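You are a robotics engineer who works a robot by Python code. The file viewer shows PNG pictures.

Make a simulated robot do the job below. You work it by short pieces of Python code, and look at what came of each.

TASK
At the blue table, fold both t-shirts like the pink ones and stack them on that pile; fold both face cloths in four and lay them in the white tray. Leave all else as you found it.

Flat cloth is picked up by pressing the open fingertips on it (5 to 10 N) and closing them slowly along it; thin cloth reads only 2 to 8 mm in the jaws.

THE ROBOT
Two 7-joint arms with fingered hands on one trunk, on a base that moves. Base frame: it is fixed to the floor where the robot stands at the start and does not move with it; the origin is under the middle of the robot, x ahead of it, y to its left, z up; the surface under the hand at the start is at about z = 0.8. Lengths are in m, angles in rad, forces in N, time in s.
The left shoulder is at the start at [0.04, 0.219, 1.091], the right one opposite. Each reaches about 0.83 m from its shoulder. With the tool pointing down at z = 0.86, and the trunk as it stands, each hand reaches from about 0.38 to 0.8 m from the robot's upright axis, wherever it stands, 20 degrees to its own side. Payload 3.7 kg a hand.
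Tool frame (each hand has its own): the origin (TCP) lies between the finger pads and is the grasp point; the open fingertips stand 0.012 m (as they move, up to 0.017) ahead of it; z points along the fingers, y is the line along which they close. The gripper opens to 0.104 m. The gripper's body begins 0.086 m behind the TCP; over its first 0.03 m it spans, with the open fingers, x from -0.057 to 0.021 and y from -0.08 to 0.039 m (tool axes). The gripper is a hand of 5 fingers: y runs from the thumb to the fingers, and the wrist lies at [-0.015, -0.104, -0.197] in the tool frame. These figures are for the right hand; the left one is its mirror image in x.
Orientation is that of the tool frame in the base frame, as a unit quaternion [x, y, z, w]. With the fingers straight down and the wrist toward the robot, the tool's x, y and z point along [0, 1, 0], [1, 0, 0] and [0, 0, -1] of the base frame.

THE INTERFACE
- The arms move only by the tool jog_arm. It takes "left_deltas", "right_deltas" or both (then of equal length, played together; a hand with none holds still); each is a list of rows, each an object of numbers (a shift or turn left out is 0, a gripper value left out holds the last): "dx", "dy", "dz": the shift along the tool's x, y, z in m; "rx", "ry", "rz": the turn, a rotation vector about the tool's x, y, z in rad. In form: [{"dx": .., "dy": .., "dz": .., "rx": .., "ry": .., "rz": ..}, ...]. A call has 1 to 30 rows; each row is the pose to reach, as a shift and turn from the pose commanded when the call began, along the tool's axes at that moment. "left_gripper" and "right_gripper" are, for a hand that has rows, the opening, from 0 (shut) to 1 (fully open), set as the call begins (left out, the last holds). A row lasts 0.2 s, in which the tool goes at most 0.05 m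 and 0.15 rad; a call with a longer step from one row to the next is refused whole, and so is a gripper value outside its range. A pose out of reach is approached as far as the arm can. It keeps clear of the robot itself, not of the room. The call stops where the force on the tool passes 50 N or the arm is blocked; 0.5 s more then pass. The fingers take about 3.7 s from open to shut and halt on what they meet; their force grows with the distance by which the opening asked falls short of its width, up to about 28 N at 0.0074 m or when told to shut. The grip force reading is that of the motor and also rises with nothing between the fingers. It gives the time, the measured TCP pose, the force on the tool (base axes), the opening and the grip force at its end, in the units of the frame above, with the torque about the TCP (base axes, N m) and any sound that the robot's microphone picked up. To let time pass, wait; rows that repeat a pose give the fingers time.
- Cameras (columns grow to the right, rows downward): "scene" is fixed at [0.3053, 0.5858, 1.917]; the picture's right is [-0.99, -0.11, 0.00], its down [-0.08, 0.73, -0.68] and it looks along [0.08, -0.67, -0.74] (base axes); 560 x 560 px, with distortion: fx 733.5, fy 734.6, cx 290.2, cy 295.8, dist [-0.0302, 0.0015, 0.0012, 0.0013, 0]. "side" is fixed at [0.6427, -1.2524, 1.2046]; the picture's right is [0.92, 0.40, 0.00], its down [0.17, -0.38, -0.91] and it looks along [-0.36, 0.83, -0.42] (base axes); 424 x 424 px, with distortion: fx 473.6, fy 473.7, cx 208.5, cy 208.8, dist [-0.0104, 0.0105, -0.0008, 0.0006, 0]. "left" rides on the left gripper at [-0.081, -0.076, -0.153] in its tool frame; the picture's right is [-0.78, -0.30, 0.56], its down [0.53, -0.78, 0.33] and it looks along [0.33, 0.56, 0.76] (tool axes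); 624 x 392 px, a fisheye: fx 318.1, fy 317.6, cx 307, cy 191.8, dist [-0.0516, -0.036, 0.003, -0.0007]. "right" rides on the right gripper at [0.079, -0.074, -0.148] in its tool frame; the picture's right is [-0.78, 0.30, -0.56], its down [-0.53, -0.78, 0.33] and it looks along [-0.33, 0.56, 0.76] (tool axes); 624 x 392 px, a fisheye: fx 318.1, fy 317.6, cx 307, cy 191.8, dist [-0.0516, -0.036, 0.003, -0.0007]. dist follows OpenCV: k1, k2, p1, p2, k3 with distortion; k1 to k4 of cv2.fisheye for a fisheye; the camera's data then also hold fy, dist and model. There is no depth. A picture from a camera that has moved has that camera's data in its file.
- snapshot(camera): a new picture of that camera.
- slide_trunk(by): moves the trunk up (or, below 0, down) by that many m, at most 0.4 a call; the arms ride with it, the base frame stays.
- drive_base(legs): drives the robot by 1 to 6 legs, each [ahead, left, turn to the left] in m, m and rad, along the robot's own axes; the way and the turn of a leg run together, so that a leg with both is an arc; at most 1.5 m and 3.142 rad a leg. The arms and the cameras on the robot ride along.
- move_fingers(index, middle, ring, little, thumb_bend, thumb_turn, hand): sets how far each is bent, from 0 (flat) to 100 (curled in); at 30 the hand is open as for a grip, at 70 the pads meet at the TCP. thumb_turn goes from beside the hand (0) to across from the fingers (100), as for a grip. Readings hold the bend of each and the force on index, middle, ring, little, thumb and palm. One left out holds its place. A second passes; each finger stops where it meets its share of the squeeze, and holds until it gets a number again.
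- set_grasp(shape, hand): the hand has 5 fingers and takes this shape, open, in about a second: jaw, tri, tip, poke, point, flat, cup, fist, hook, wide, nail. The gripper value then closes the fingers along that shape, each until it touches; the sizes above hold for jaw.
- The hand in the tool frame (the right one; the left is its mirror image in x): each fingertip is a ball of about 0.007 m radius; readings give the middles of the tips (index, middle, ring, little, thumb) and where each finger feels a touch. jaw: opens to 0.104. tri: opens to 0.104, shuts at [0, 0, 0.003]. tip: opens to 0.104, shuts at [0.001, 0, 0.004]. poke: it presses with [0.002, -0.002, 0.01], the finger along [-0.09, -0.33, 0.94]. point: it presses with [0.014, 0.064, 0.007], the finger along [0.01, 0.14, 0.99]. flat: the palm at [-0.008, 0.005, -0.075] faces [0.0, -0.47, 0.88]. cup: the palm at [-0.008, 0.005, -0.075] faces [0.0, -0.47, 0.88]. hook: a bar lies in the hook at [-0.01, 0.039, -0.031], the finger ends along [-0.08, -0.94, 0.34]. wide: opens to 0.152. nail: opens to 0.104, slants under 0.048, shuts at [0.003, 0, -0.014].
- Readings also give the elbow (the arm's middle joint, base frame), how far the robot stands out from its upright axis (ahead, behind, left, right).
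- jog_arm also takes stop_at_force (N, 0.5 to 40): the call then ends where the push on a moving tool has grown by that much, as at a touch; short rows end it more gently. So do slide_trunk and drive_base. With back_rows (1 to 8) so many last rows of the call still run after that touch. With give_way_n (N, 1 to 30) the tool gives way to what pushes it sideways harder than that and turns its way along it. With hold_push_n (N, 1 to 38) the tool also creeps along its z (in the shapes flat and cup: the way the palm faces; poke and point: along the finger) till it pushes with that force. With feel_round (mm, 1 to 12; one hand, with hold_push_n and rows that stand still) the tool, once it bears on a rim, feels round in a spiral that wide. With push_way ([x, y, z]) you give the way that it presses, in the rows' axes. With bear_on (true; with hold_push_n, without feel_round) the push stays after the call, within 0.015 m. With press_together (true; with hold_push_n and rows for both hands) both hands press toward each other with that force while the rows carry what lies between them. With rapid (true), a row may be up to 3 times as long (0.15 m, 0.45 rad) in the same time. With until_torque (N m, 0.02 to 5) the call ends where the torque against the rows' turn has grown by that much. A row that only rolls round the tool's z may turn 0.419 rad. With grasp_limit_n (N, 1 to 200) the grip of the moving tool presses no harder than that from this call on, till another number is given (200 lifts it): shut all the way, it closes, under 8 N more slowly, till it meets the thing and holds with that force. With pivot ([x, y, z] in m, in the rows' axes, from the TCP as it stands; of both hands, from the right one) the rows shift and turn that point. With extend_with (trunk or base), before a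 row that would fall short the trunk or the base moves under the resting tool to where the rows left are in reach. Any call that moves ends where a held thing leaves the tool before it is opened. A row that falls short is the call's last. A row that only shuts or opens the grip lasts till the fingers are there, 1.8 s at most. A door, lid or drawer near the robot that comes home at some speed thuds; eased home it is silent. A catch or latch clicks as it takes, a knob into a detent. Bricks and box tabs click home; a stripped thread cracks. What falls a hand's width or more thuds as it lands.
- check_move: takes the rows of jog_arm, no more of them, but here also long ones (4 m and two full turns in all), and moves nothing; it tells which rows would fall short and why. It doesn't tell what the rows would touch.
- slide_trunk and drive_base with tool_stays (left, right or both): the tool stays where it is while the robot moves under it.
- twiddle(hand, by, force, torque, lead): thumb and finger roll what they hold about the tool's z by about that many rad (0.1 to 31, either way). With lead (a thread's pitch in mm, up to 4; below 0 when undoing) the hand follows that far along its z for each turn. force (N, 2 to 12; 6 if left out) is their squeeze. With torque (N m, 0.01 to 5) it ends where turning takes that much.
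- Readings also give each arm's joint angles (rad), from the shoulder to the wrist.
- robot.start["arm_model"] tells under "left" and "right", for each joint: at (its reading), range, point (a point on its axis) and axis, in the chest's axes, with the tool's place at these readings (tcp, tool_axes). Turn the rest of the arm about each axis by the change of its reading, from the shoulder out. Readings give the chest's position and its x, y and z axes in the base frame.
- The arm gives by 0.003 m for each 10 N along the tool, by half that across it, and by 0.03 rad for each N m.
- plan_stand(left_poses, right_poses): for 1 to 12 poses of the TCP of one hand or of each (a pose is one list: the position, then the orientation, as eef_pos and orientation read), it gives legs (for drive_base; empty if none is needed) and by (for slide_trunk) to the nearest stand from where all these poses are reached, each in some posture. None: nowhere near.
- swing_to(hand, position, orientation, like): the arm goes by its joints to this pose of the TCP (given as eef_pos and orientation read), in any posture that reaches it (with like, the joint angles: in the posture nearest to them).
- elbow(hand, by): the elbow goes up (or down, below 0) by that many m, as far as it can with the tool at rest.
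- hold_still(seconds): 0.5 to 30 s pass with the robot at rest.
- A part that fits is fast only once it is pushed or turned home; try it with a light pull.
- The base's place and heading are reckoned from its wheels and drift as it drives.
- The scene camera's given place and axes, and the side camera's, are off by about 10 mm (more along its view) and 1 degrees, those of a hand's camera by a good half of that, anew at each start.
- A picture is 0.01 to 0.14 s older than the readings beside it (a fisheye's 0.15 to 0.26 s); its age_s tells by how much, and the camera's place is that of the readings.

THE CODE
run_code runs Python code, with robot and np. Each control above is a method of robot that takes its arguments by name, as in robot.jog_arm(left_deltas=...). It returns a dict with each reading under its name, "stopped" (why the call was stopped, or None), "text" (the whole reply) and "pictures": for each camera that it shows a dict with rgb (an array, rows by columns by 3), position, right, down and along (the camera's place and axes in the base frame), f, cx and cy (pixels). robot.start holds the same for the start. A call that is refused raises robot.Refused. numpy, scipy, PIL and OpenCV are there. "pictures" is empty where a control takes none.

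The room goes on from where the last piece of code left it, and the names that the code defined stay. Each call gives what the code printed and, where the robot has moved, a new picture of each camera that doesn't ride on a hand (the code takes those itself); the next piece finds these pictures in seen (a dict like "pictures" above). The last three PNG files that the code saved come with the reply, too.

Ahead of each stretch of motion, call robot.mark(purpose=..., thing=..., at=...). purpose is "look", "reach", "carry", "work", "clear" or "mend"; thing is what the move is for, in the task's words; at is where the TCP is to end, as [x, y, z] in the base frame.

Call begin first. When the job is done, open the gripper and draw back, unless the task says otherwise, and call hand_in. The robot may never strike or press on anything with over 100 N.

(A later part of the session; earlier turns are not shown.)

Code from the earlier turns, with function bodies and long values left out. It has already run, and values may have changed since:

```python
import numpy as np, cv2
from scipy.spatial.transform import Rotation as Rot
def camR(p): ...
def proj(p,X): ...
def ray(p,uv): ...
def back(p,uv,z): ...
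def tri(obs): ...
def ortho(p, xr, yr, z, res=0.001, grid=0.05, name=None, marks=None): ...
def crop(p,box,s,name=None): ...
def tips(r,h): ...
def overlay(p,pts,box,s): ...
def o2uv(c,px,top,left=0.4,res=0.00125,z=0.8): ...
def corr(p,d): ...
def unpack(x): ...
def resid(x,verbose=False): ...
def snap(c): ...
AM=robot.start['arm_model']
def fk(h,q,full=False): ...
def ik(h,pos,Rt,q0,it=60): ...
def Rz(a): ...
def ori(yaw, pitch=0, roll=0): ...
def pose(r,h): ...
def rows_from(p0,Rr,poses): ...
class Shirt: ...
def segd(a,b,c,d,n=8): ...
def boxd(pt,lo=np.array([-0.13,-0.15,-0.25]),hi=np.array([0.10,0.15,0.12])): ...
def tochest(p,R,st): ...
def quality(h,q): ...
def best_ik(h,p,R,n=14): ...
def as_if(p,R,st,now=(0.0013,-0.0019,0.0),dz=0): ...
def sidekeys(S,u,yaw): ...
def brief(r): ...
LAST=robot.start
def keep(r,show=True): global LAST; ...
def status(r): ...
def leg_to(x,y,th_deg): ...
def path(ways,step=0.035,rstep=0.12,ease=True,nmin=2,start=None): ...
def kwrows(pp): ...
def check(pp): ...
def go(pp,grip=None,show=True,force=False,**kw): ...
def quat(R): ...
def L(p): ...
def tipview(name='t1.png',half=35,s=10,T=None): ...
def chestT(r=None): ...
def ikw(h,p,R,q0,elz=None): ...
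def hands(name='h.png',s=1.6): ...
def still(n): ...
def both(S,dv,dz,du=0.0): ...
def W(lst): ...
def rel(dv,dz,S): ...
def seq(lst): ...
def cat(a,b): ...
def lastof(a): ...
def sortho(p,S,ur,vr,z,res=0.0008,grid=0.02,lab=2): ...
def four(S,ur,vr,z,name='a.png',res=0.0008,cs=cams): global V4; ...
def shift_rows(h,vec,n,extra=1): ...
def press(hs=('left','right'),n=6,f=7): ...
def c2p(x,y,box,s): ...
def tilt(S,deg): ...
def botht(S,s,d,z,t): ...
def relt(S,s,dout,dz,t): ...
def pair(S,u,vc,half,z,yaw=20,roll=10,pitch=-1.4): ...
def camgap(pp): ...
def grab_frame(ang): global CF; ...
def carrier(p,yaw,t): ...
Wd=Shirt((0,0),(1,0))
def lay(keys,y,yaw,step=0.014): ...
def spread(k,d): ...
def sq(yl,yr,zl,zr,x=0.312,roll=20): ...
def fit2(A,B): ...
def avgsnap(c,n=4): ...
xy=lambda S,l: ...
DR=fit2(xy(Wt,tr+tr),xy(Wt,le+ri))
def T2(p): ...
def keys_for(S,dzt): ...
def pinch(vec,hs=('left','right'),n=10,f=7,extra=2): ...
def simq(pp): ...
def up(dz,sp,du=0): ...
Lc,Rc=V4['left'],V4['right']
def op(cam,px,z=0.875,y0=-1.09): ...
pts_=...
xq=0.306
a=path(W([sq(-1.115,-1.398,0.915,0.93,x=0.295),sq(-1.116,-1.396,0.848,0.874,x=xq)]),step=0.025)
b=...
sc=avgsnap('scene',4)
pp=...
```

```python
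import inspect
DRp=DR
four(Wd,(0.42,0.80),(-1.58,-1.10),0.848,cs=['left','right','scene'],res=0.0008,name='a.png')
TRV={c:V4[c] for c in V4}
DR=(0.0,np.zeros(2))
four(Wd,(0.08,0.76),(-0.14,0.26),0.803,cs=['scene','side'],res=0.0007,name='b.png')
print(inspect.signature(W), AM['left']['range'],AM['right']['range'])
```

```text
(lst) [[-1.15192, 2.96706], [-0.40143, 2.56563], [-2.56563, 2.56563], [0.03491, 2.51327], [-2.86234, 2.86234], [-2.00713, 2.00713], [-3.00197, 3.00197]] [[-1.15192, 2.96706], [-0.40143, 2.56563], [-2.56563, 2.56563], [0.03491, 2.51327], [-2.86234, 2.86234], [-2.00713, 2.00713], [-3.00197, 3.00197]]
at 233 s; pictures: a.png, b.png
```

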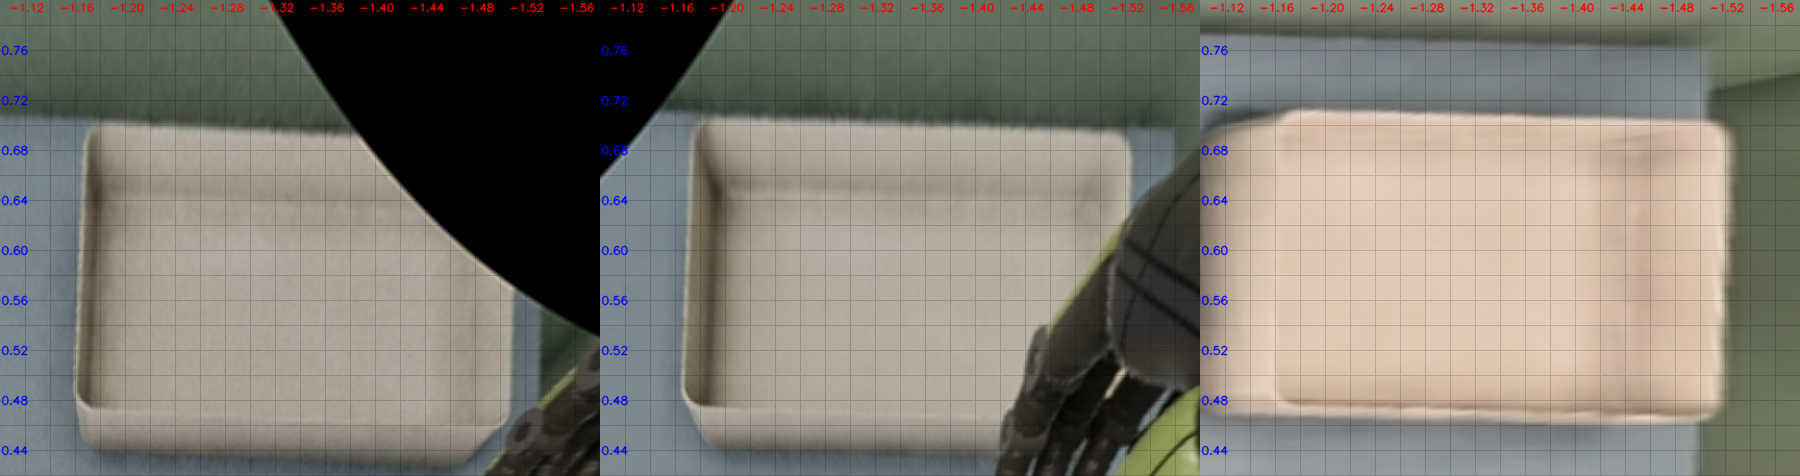

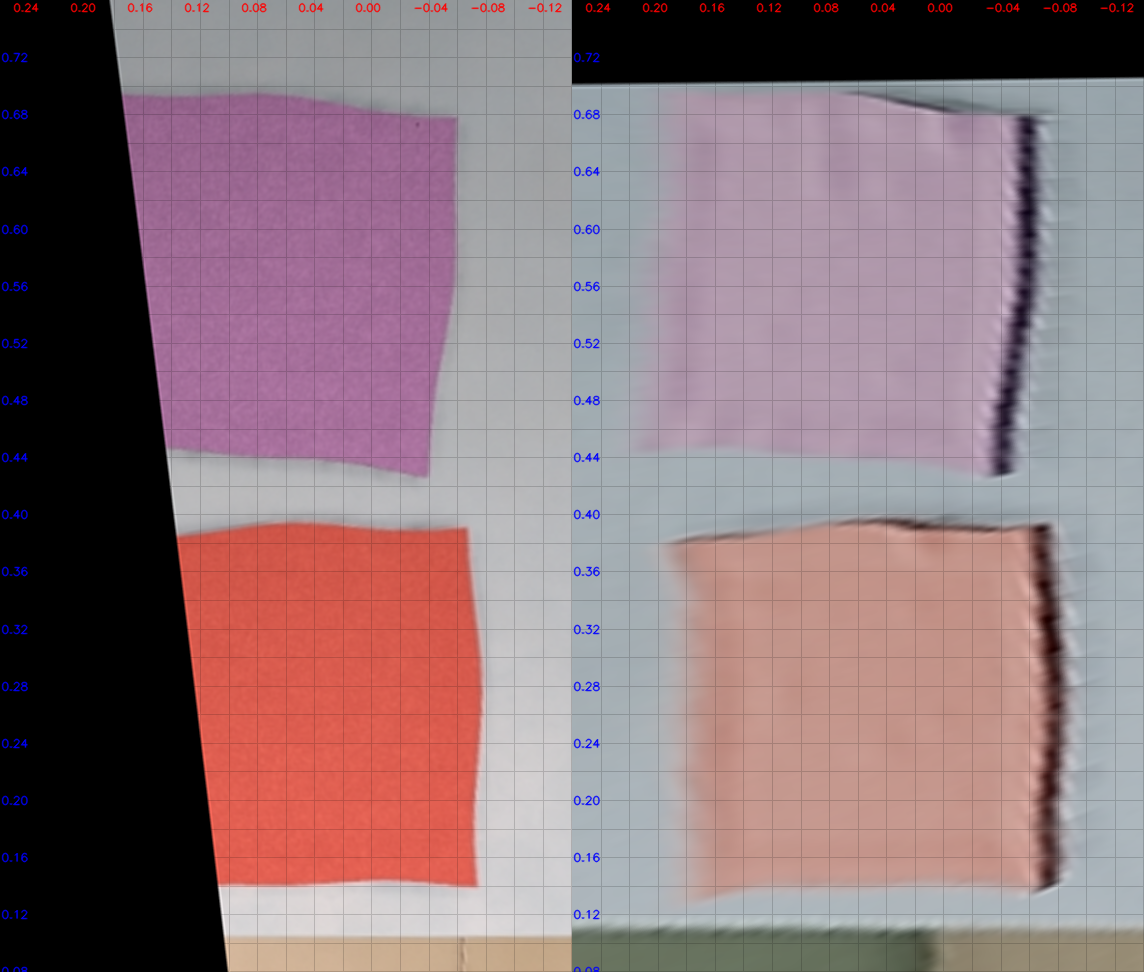

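```python
np.set_printoptions(precision=3,suppress=True,linewidth=160)
def nowb():
    b=LAST['robot x, y, heading']; return (b[0],b[1],np.degrees(b[2]))
print(list(LAST.keys()))
def tl(P,t,yaw=0):
    m=(P['left'][0]+P['right'][0])/2; M=Rz(np.radians(yaw))@Rot.from_rotvec([0,-np.radians(t),0]).as_matrix()
    return {h:(m+M@(P[h][0]-m),M@P[h][1]) for h in P}
def PP(x,y,z,ang=0,t=0,half=0.072):
    P={'left':(np.array([x,y+half,z]),ori(-4,-2.7,-14)),'right':(np.array([x,y-half,z]),ori(4,-2.7,14))}
    return tl(P,t,ang)
def test(keys,st,dz):
    q={h:np.array(LAST[h+'_joint angles']) for h in ['left','right']}
    for name,P in keys:
        s=name.ljust(10)
        for h in P:
            p,R=as_if(P[h][0],P[h][1],st,nowb(),dz)
            q[h],e,el=ikw(h,p,R,q[h])
            c,M=chestT(); sh=c+M@fk(h,q[h],True)[2][1]; w=c+M@fk(h,q[h],True)[2][5]
            s+=' | %s e%.3f d%.2f elz %.2f q%s'%(h[0],e,np.linalg.norm(w-sh),el[2]+dz,np.round(q[h],1))
        print(s)
keys=[('red hover',PP(0.267,0.055,0.90)),('red',PP(0.267,0.055,0.812)),('red up',PP(0.30,0.055,0.93)),('red t',PP(0.47,-0.17,0.92)),('red end',PP(0.36,-0.17,0.826,t=30)),
('pur hov',PP(0.565,0.072,0.88,4.5)),('pur',PP(0.565,0.072,0.812,4.5)),('pur up',PP(0.55,0.072,0.93,4.5)),('pur end',PP(0.36,0.12,0.826,t=30)),
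('2nd',{'left':(np.array([0.40,0.12,0.86]),ori(-50)),'right':(np.array([0.40,-0.17,0.86]),ori(50))}),
('2nd',{'left':(np.array([0.40,0.12,0.815]),ori(-90,-2.7)),'right':(np.array([0.40,-0.17,0.815]),ori(90,-2.7))})]
test(keys,(-0.135,0.01,0),-0.135)
print(camgap(W([k[1] for k in keys])))
```

```text
['stopped', 'text', 'time_s', 'left_eef_pos', 'left_orientation', 'left_ft_force', 'left_moment', 'left_grip_width', 'left_grip_force', 'left_shape', 'left_bend', 'left_finger forces', 'left_fingertips', 'left_joint angles', 'left_elbow', 'right_eef_pos', 'right_orientation', 'right_ft_force', 'right_moment', 'right_grip_width', 'right_grip_force', 'right_shape', 'right_bend', 'right_finger forces', 'right_fingertips', 'right_joint angles', 'right_elbow', "left joints allow a turn about the tool's z of", "right joints allow a turn about the tool's z of", 'trunk travel left (down, up)', 'robot x, y, heading', 'stands out', 'chest position', 'chest axes', 'pictures']
red hover  | l e0.000 d0.25 elz 0.98 q[ 0.9  0.9 -0.9  2.4  0.8 -1.5  1.3] | r e0.000 d0.28 elz 1.00 q[ 1.2  0.6 -1.2  2.3  0.7 -1.6  1.5]
red        | l e0.000 d0.27 elz 0.94 q[ 0.7  0.9 -1.   2.4  0.5 -1.3  1.3] | r e0.000 d0.30 elz 0.96 q[ 1.   0.6 -1.4  2.3  0.5 -1.5  1.6]
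red up     | l e0.000 d0.29 elz 0.99 q[ 1.   0.8 -0.9  2.3  0.9 -1.5  1.2] | r e0.000 d0.31 elz 1.02 q[ 1.3  0.6 -1.2  2.2  0.8 -1.6  1.5]
red t      | l e0.000 d0.52 elz 1.02 q[ 1.3  0.  -1.1  1.2  0.7 -1.3  1.1] | r e0.000 d0.47 elz 1.02 q[ 1.2  0.9 -1.   1.5  1.2 -1.1  0.6]
red end    | l e0.000 d0.40 elz 0.91 q[ 0.9  0.2 -1.5  1.8 -0.2 -1.4  1.6] | r e0.000 d0.33 elz 0.88 q[-0.   0.8 -0.2  2.1  0.4 -0.6  0.6]
pur hov    | l e0.000 d0.54 elz 0.99 q[ 1.2  0.4 -0.9  1.1  0.8 -1.1  0.6] | r e0.000 d0.58 elz 0.99 q[ 1.2 -0.1 -0.5  0.8  0.5 -1.2  0.3]
pur        | l e0.000 d0.55 elz 0.96 q[ 1.1  0.4 -0.9  1.1  0.8 -1.   0.6] | r e0.000 d0.59 elz 0.96 q[ 1.1 -0.1 -0.5  0.7  0.4 -1.   0.3]
pur up     | l e0.000 d0.52 elz 1.01 q[ 1.2  0.4 -0.9  1.2  0.8 -1.3  0.7] | r e0.000 d0.56 elz 0.99 q[ 1.2 -0.1 -0.5  0.9  0.5 -1.3  0.4]
pur end    | l e0.000 d0.31 elz 0.86 q[ 0.1  0.7 -0.4  2.2  0.1 -0.8  0.8] | r e0.000 d0.37 elz 0.79 q[ 0.3  0.1 -0.8  2.  -0.4 -1.1  0.8]
2nd        | l e0.000 d0.44 elz 0.92 q[ 0.9  0.5 -0.6  1.7  1.  -1.5 -0.2] | r e0.000 d0.44 elz 0.89 q[ 0.7  0.4 -0.3  1.7  1.  -1.6 -0.4]
2nd        | l e0.000 d0.51 elz 0.92 q[ 0.9  0.4 -0.6  1.3  1.3 -1.6 -1. ] | r e0.000 d0.52 elz 0.91 q[ 0.8  0.4 -0.3  1.2  1.2 -1.8 -1.2]
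[0.07  0.07  0.07  0.07  0.07  0.07  0.07  0.07  0.07  0.206 0.19 ]
at 233 s; pictures: none, as the robot has not moved
```

```python
robot.mark(purpose='reach',thing='red face cloth',at=[0.41,0.05,1.0])
leg=leg_to(-0.122,0.046,-1.5); print(leg)
keep(robot.drive_base(legs=[leg]))
hands()
four(Wd,(0.08,0.78),(-0.16,0.30),0.803,cs=['left','right','scene','side'],res=0.0008,name='a.png')
```

```text
[0.1308251193665872, 1.196019976797296, -0.005179938779914944]
t 239.3 stopped None base [-0.124  0.011 -0.028] chest z 1.228
  left  p [0.423 0.017 1.   ] F [-0.1  0.   0.3] w 0.0562 gf 0.0 ff [0.  0.  0.  0.  0.1 0. ] el [0.2  0.31 1.11] q [ 1.13  0.33 -1.11  1.69  0.6  -1.57  1.15]
  right p [ 0.429 -0.224  1.   ] F [-0.2 -0.2 -0.3] w 0.0562 gf 0.1 ff [0.1 0.  0.  0.1 0.  0. ] el [ 0.1  -0.45  1.16] q [ 1.23  0.9  -1.22  1.77  0.95 -1.19  0.89]
at 239 s; pictures: scene, side, h.png, a.png
```

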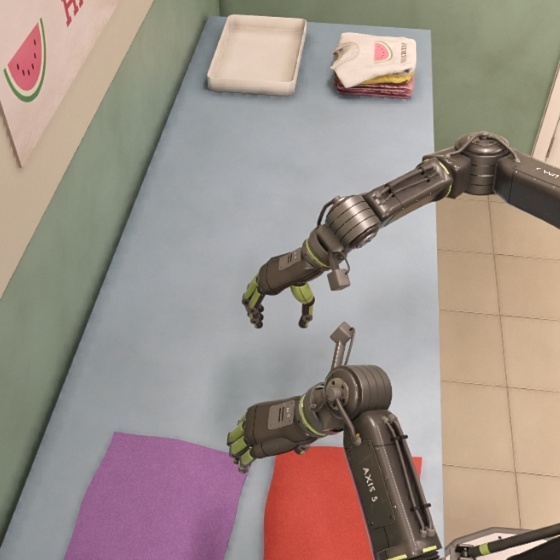

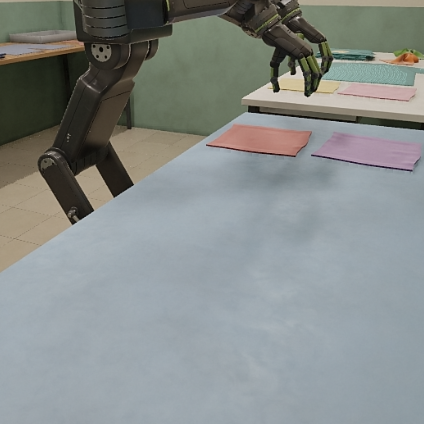

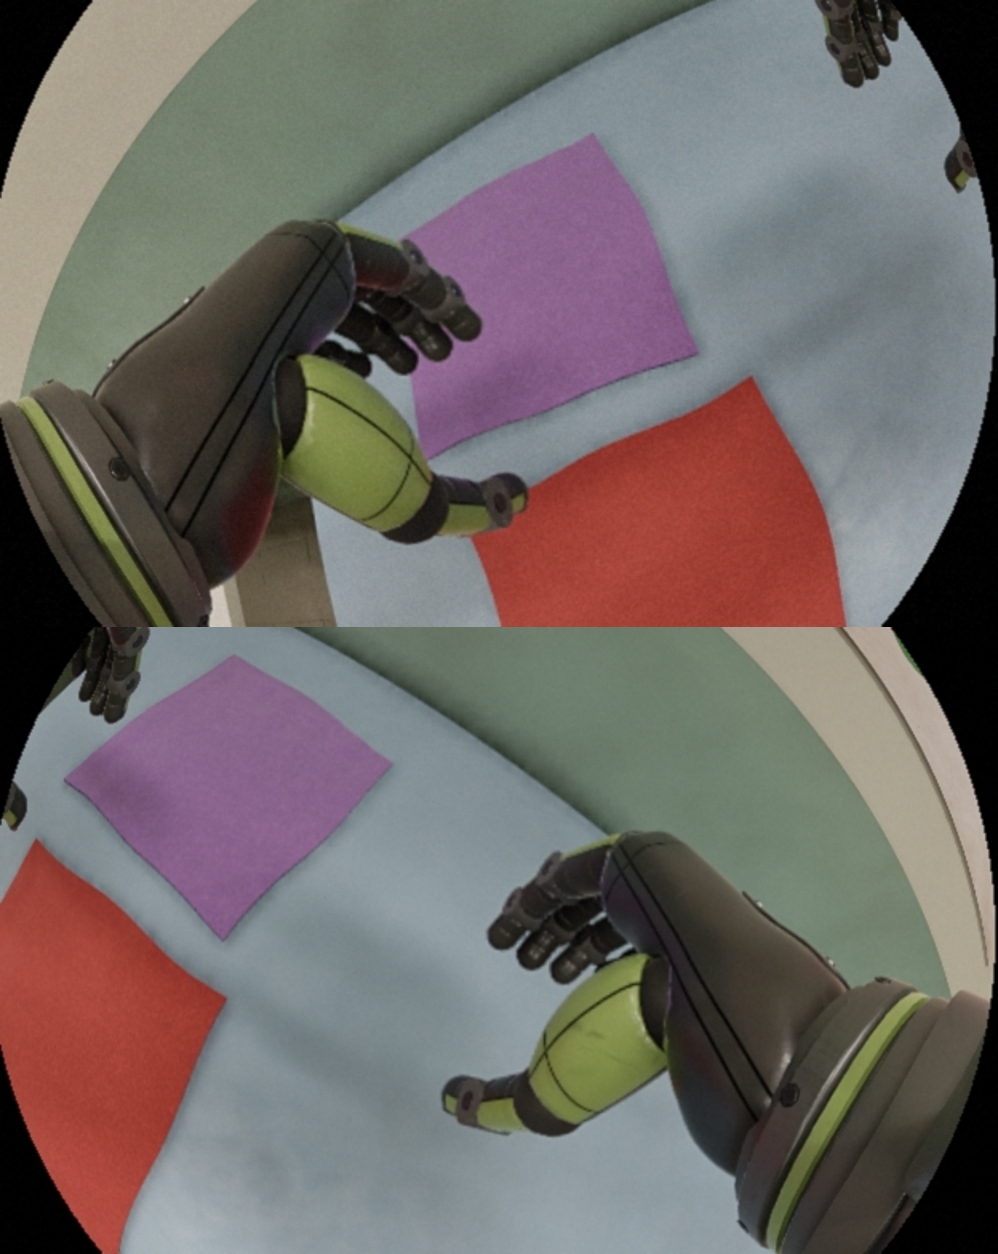

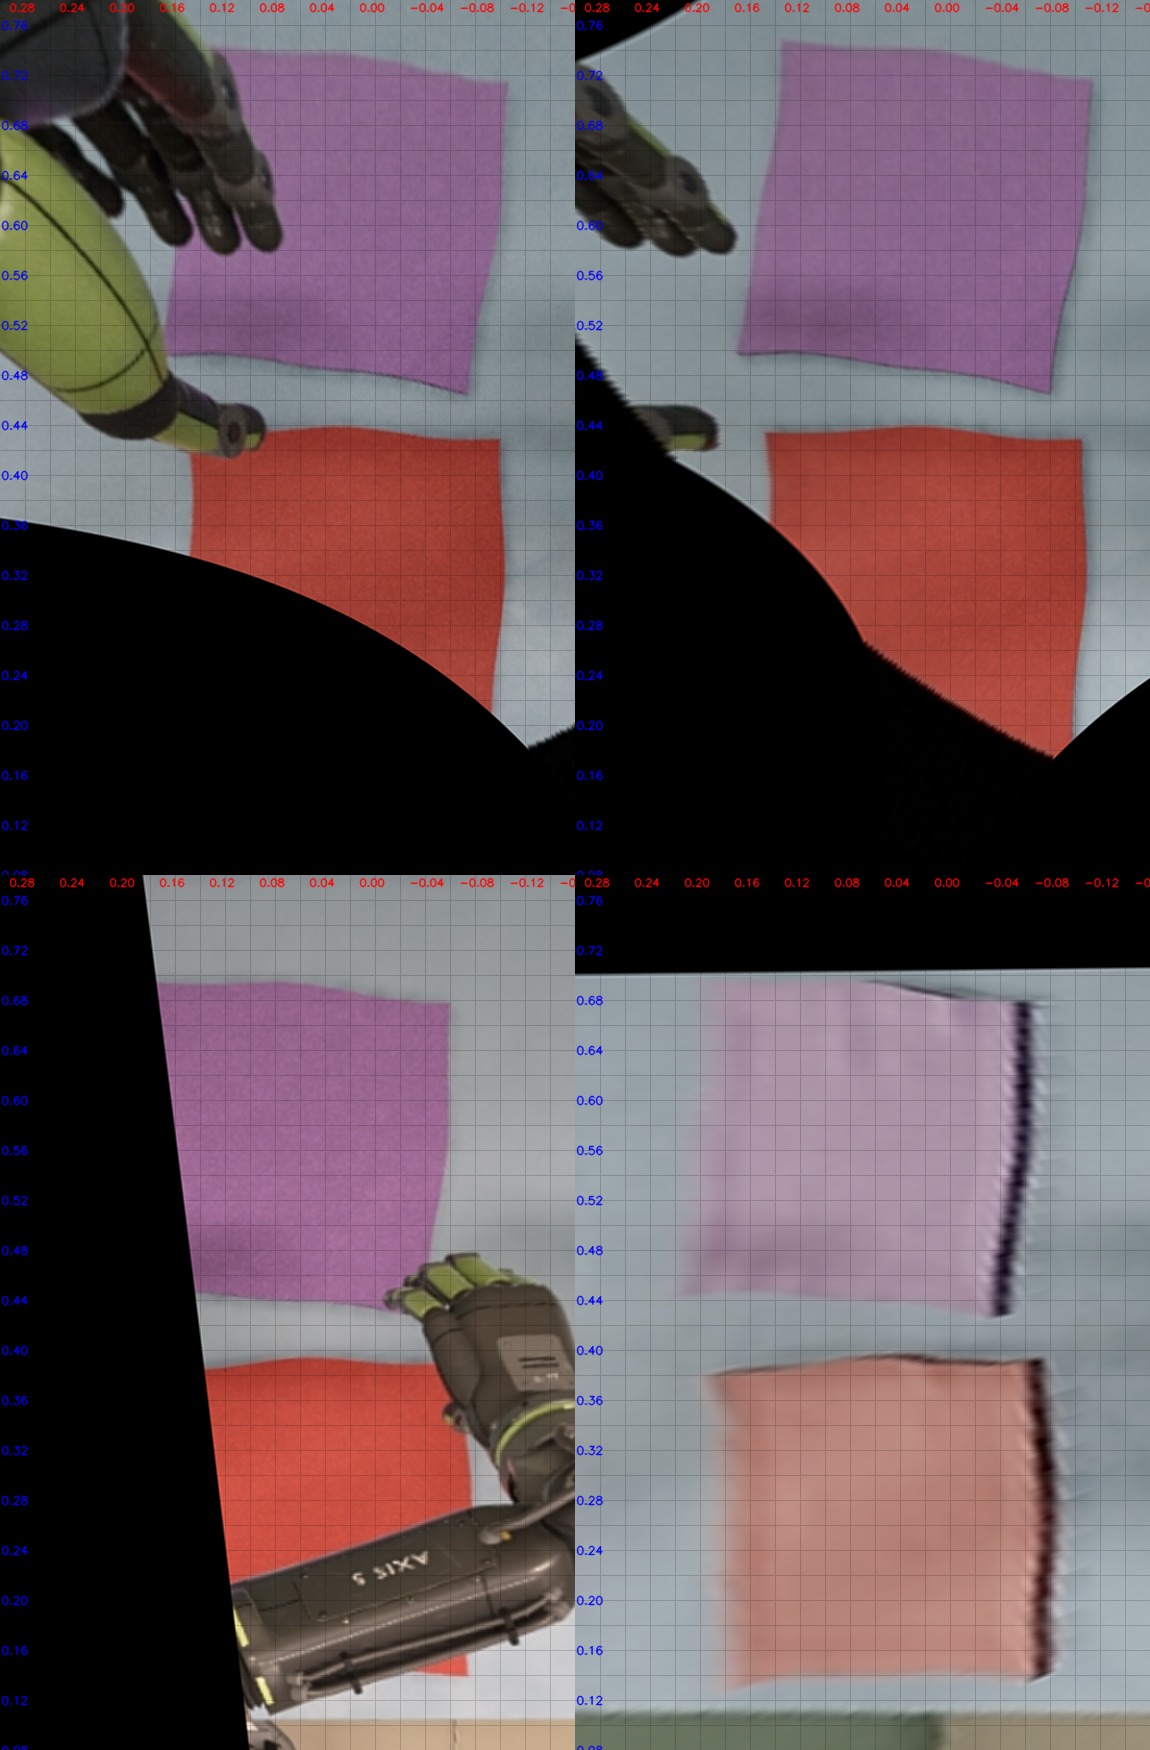

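```python
def cmask(p,col):
    hsv=cv2.cvtColor(p['rgb'],cv2.COLOR_RGB2HSV).astype(int); H,S_,V=hsv[...,0],hsv[...,1],hsv[...,2]
    if col=='red': m=((H<10)|(H>172))&(S_>70)&(V>50)
    else: m=(H>132)&(H<168)&(S_>32)&(V>50)
    m=cv2.morphologyEx(m.astype(np.uint8),cv2.MORPH_OPEN,np.ones((2,2),np.uint8)); return m
def topmask(p,col,xr,yr,z,res=0.001):
    xs=np.arange(xr[0],xr[1],res); ys=np.arange(yr[0],yr[1],res)
    X,Y=np.meshgrid(xs,ys,indexing='ij'); P=np.stack([X.ravel(),Y.ravel(),np.full(X.size,z)],1)
    uv=proj(p,P).reshape(X.shape+(2,)).astype(np.float32)
    rgb=cv2.remap(p['rgb'],uv[...,0],uv[...,1],cv2.INTER_LINEAR)
    m=cmask({'rgb':rgb},col); n,lab,st,_=cv2.connectedComponentsWithStats(m)
    if n<2: return None
    k=1+np.argmax(st[1:,4]); m=lab==k
    return np.stack([X[m],Y[m]],1)
def corners(P):
    return {n:P[np.argsort(-(P@np.array(d)))[:3]].mean(0) for n,d in dict(FR=(1,-1),NR=(-1,-1),NL=(-1,1),FL=(1,1)).items()}
CC={}
for c in V4:
    for col in ['red','purple']:
        P=topmask(V4[c],col,(0.11,0.78),(-0.16,0.26),0.803)
        CC[c,col]=corners(P); print(c,col,{k:v.round(4).tolist() for k,v in CC[c,col].items()},len(P)/1e6,P.mean(0))
```

```text
left red {'FR': [0.4293, -0.097], 'NR': [0.2123, -0.0907], 'NL': [0.3363, 0.1487], 'FL': [0.4187, 0.1487]} 0.036889 [0.354 0.006]
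left purple {'FR': [0.714, -0.1037], 'NR': [0.4673, -0.0727], 'NL': [0.4977, 0.166], 'FL': [0.7417, 0.1257]} 0.054389 [0.604 0.018]
right red {'FR': [0.429, -0.1027], 'NR': [0.1853, -0.0933], 'NL': [0.2647, 0.068], 'FL': [0.4337, 0.1477]} 0.047588 [0.333 0.001]
right purple {'FR': [0.717, -0.11], 'NR': [0.468, -0.0783], 'NL': [0.4993, 0.1707], 'FL': [0.747, 0.134]} 0.063521 [0.611 0.026]
scene red {'FR': [0.392, -0.0487], 'NR': [0.2733, -0.076], 'NL': [0.2143, 0.1167], 'FL': [0.3857, 0.1377]} 0.030071 [0.315 0.036]
scene purple {'FR': [0.678, -0.0573], 'NR': [0.4313, -0.0197], 'NL': [0.4483, 0.1447], 'FL': [0.6947, 0.1757]} 0.052731 [0.572 0.056]
side red {'FR': [0.388, -0.069], 'NR': [0.146, -0.0737], 'NL': [0.1417, 0.1613], 'FL': [0.378, 0.1803]} 0.059943 [0.269 0.047]
side purple {'FR': [0.677, -0.0577], 'NR': [0.4337, -0.041], 'NL': [0.456, 0.1933], 'FL': [0.688, 0.1723]} 0.053025 [0.563 0.067]
at 239 s; pictures: none, as the robot has not moved
```

```python
DR=fit2([(0.678,-0.058),(0.427,-0.039),(0.392,-0.065),(0.448,0.209)],[(0.7155,-0.107),(0.467,-0.076),(0.429,-0.100),(0.4985,0.171)])
def TO(p): return Rz(DR[0])[:2,:2]@np.array(p)+DR[1]
rc=TO((0.2635,0.055)); ra=1.9+np.degrees(DR[0]); print(DR,rc,ra)
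robot.mark(purpose='reach',thing='red face cloth',at=[float(rc[0]),float(rc[1]),0.812])
keep(robot.slide_trunk(by=-0.115))
pp=path(W([PP(0.345,rc[1]-0.035,0.872,ra,half=0.085),PP(rc[0],rc[1],0.832,ra)]),step=0.028)
print(camgap(pp)); 
for h,o in simq(pp).items(): print(h,o[-1])
go(pp)
hands()
four(Wd,(0.14,0.48),(-0.15,0.19),0.803,cs=['left','right'],res=0.0005,name='a.png')
```

```text
drift deg -2.7452664512626037 res 0.0011127036301857851
(np.float64(-0.04791393841907288), array([ 0.041, -0.016])) [0.307 0.026] -0.8452664512626038
t 241.3 stopped None base [-0.124  0.011 -0.028] chest z 1.113
  left  p [0.423 0.018 0.886] F [0.1 0.  0. ] w 0.0562 gf 0.1 ff [0.  0.1 0.  0.1 0.  0. ] el [0.2  0.31 0.99] q [ 1.13  0.33 -1.1   1.69  0.6  -1.57  1.14]
  right p [ 0.428 -0.223  0.885] F [-0.1 -0.1 -0.1] w 0.0562 gf 0.0 ff [0. 0. 0. 0. 0. 0.] el [ 0.1  -0.45  1.05] q [ 1.24  0.9  -1.22  1.77  0.96 -1.19  0.89]
[0.1   0.098 0.096 0.095 0.095 0.095 0.092 0.083 0.074 0.07 ]
left (array([ 0.774,  0.786, -1.04 ,  2.238,  0.53 , -1.348,  1.252]), array([0.098, 0.437, 0.951]), np.float64(6.0297786048584105e-06))
right (array([ 1.024,  0.676, -1.331,  2.179,  0.523, -1.341,  1.447]), array([ 0.127, -0.398,  0.982]), np.float64(4.915923566165057e-06))
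t 244.6 stopped None base [-0.124  0.011 -0.028] chest z 1.113
  left  p [0.309 0.098 0.831] F [-0.6  0.1  0.4] w 0.0562 gf 0.0 ff [0.  0.  0.  0.1 0.  0. ] el [0.1  0.44 0.95] q [ 0.77  0.78 -1.04  2.24  0.52 -1.35  1.25]
  right p [ 0.307 -0.046  0.831] F [-0.3  0.6  0. ] w 0.0562 gf 0.0 ff [0.1 0.1 0.  0.1 0.  0. ] el [ 0.12 -0.4   0.98] q [ 1.01  0.67 -1.32  2.18  0.52 -1.35  1.44]
at 245 s; pictures: scene, side, h.png, a.png
```

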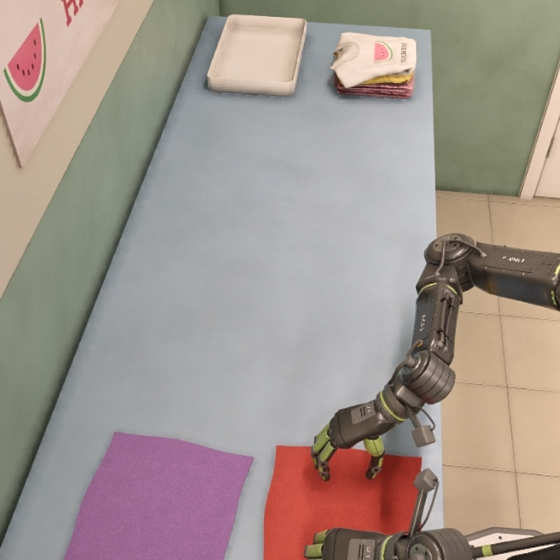

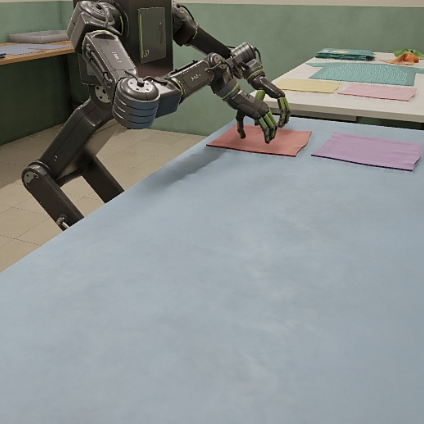

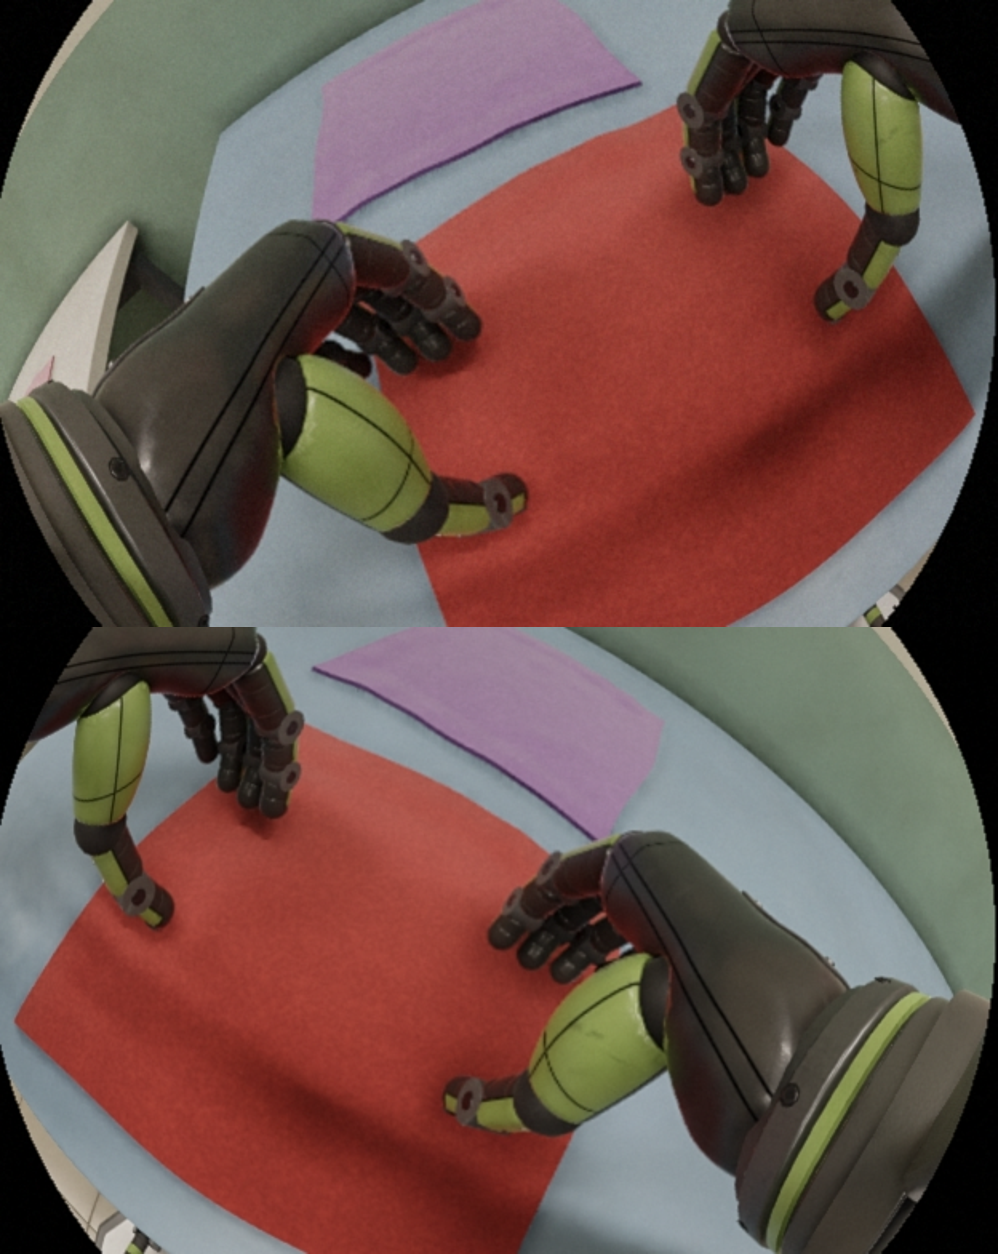

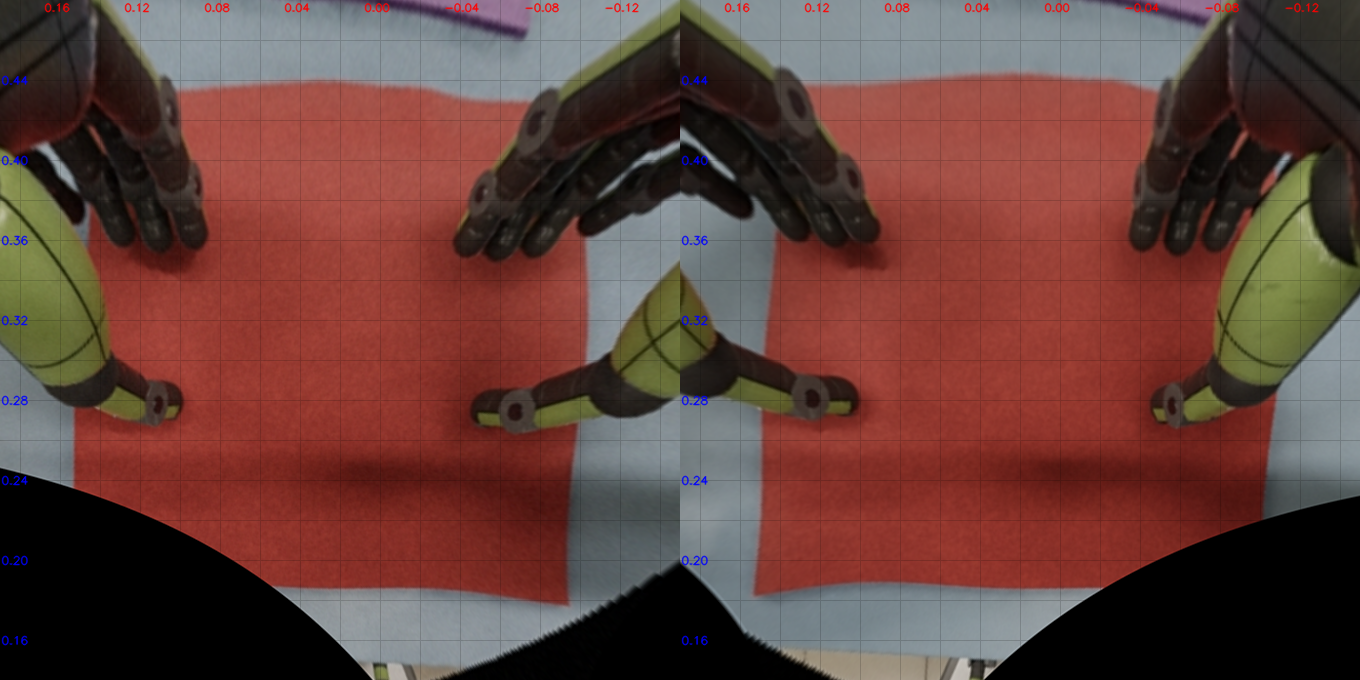

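```python
press(n=8,f=7)
pinch(np.zeros(3),n=10,f=7)
hands()
four(Wd,(0.14,0.48),(-0.15,0.19),0.804,cs=['left','right'],res=0.0005,name='a.png')
```

```text
t 246.7 stopped None base [-0.124  0.011 -0.028] chest z 1.113
  left  p [0.309 0.093 0.814] F [-0.3  1.4  7.2] w 0.0578 gf 0.0 ff [0.  0.1 0.1 0.  0.  0.1] el [0.09 0.43 0.94] q [ 0.74  0.76 -1.06  2.21  0.47 -1.32  1.26]
  right p [ 0.307 -0.042  0.816] F [-0.3 -0.9  7.8] w 0.0563 gf 0.1 ff [0.1 0.1 0.1 0.  0.  0. ] el [ 0.12 -0.39  0.97] q [ 0.98  0.66 -1.33  2.15  0.47 -1.32  1.44]
{'left': [0.03, 0.11, -0.03], 'right': [-0.17, 0.09, -0.02]}
t 251.9 stopped None base [-0.124  0.011 -0.028] chest z 1.113
  left  p [0.31  0.092 0.816] F [ 0.4 -1.2  8. ] w 0.0000 gf 28.5 ff [0.1 0.  0.1 0.1 0.  0.1] el [0.09 0.43 0.94] q [ 0.74  0.77 -1.06  2.21  0.47 -1.31  1.25]
  right p [ 0.307 -0.041  0.818] F [0.5 0.3 6.7] w 0.0000 gf 27.8 ff [0.  0.  0.  0.1 0.  0. ] el [ 0.12 -0.39  0.97] q [ 0.98  0.65 -1.33  2.15  0.47 -1.32  1.44]
at 252 s; pictures: scene, side, h.png, a.png
```

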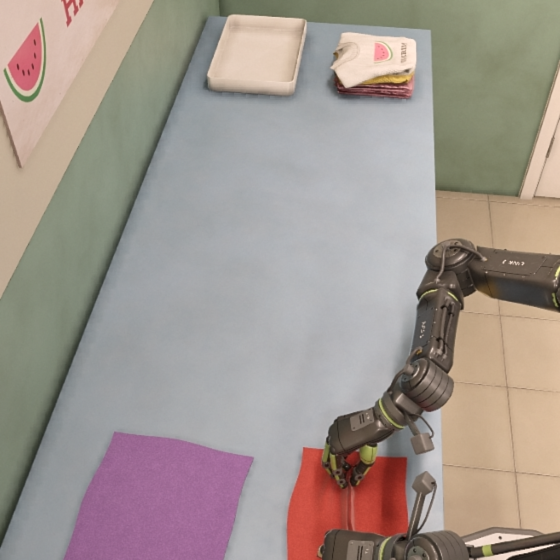

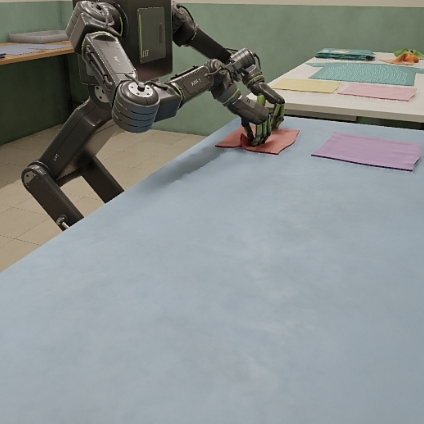

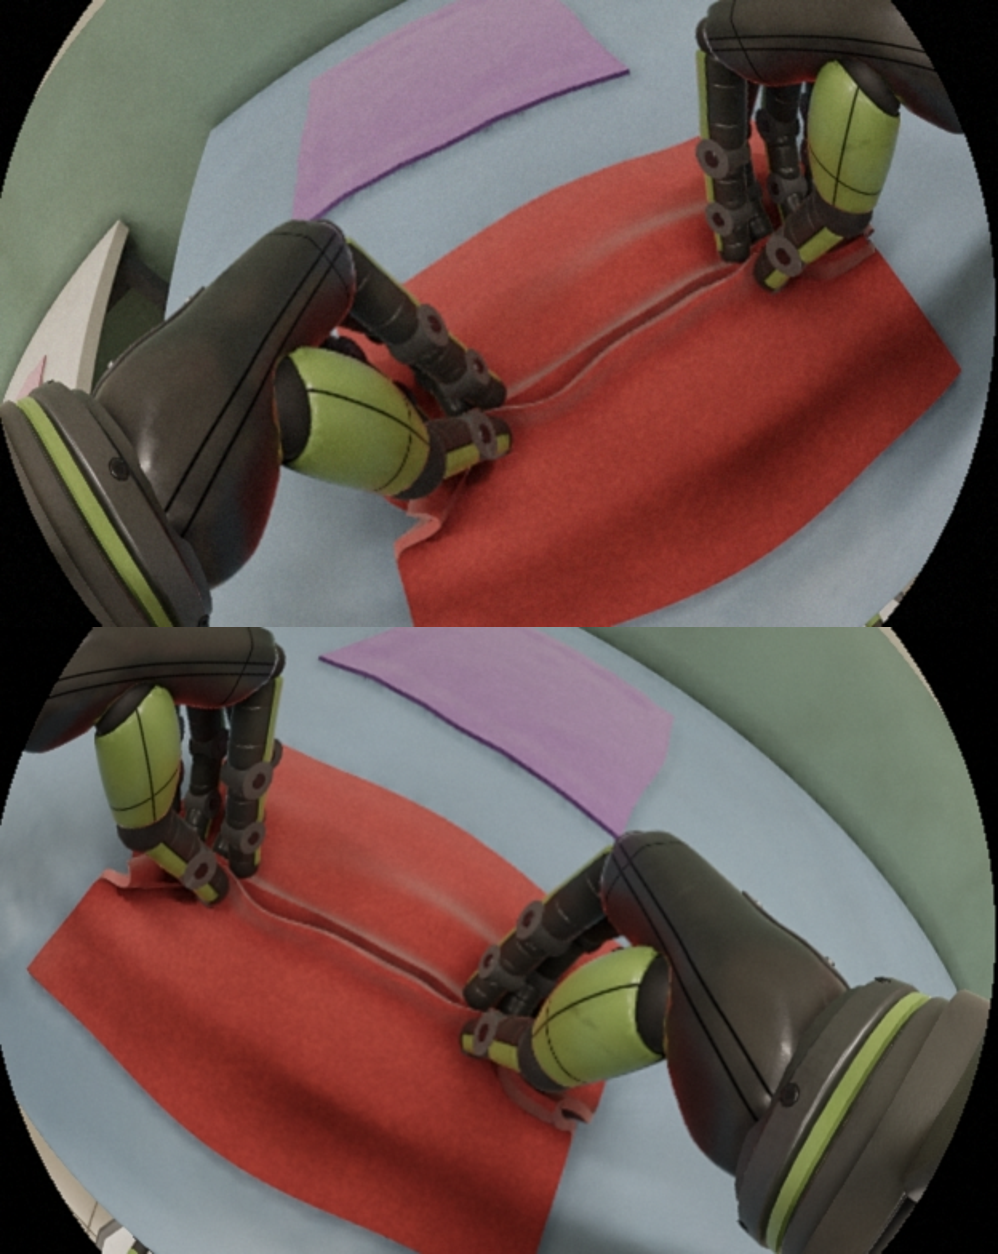

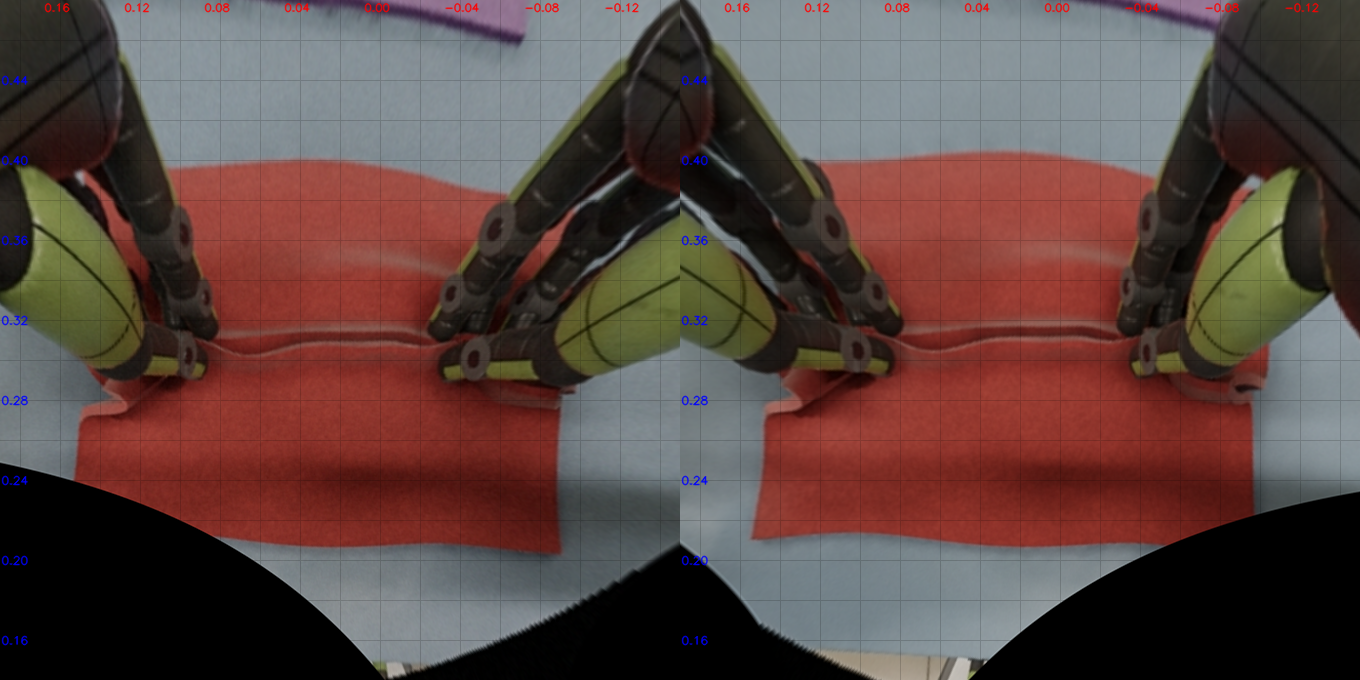

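```python
robot.mark(purpose='mend',thing='red face cloth',at=[0.308,0.026,0.816])
keep(robot.jog_arm(left_deltas=still(10),right_deltas=still(10),left_gripper=0.6,right_gripper=0.6,hold_push_n=6))
hands()
four(Wd,(0.14,0.48),(-0.15,0.19),0.804,cs=['left','right'],res=0.0005,name='a.png')
```

```text
t 256.2 stopped None base [-0.124  0.011 -0.028] chest z 1.113
  left  p [0.311 0.092 0.814] F [0.8 0.1 6.4] w 0.0306 gf 0.1 ff [0.  0.  0.2 0.  0.  0. ] el [0.09 0.43 0.94] q [ 0.74  0.76 -1.06  2.2   0.47 -1.31  1.25]
  right p [ 0.309 -0.041  0.816] F [1.4 0.8 4.9] w 0.0306 gf 0.8 ff [0.1 0.  0.  0.1 0.  0. ] el [ 0.12 -0.39  0.97] q [ 0.98  0.65 -1.33  2.14  0.46 -1.32  1.44]
at 256 s; pictures: scene, side, h.png, a.png
```

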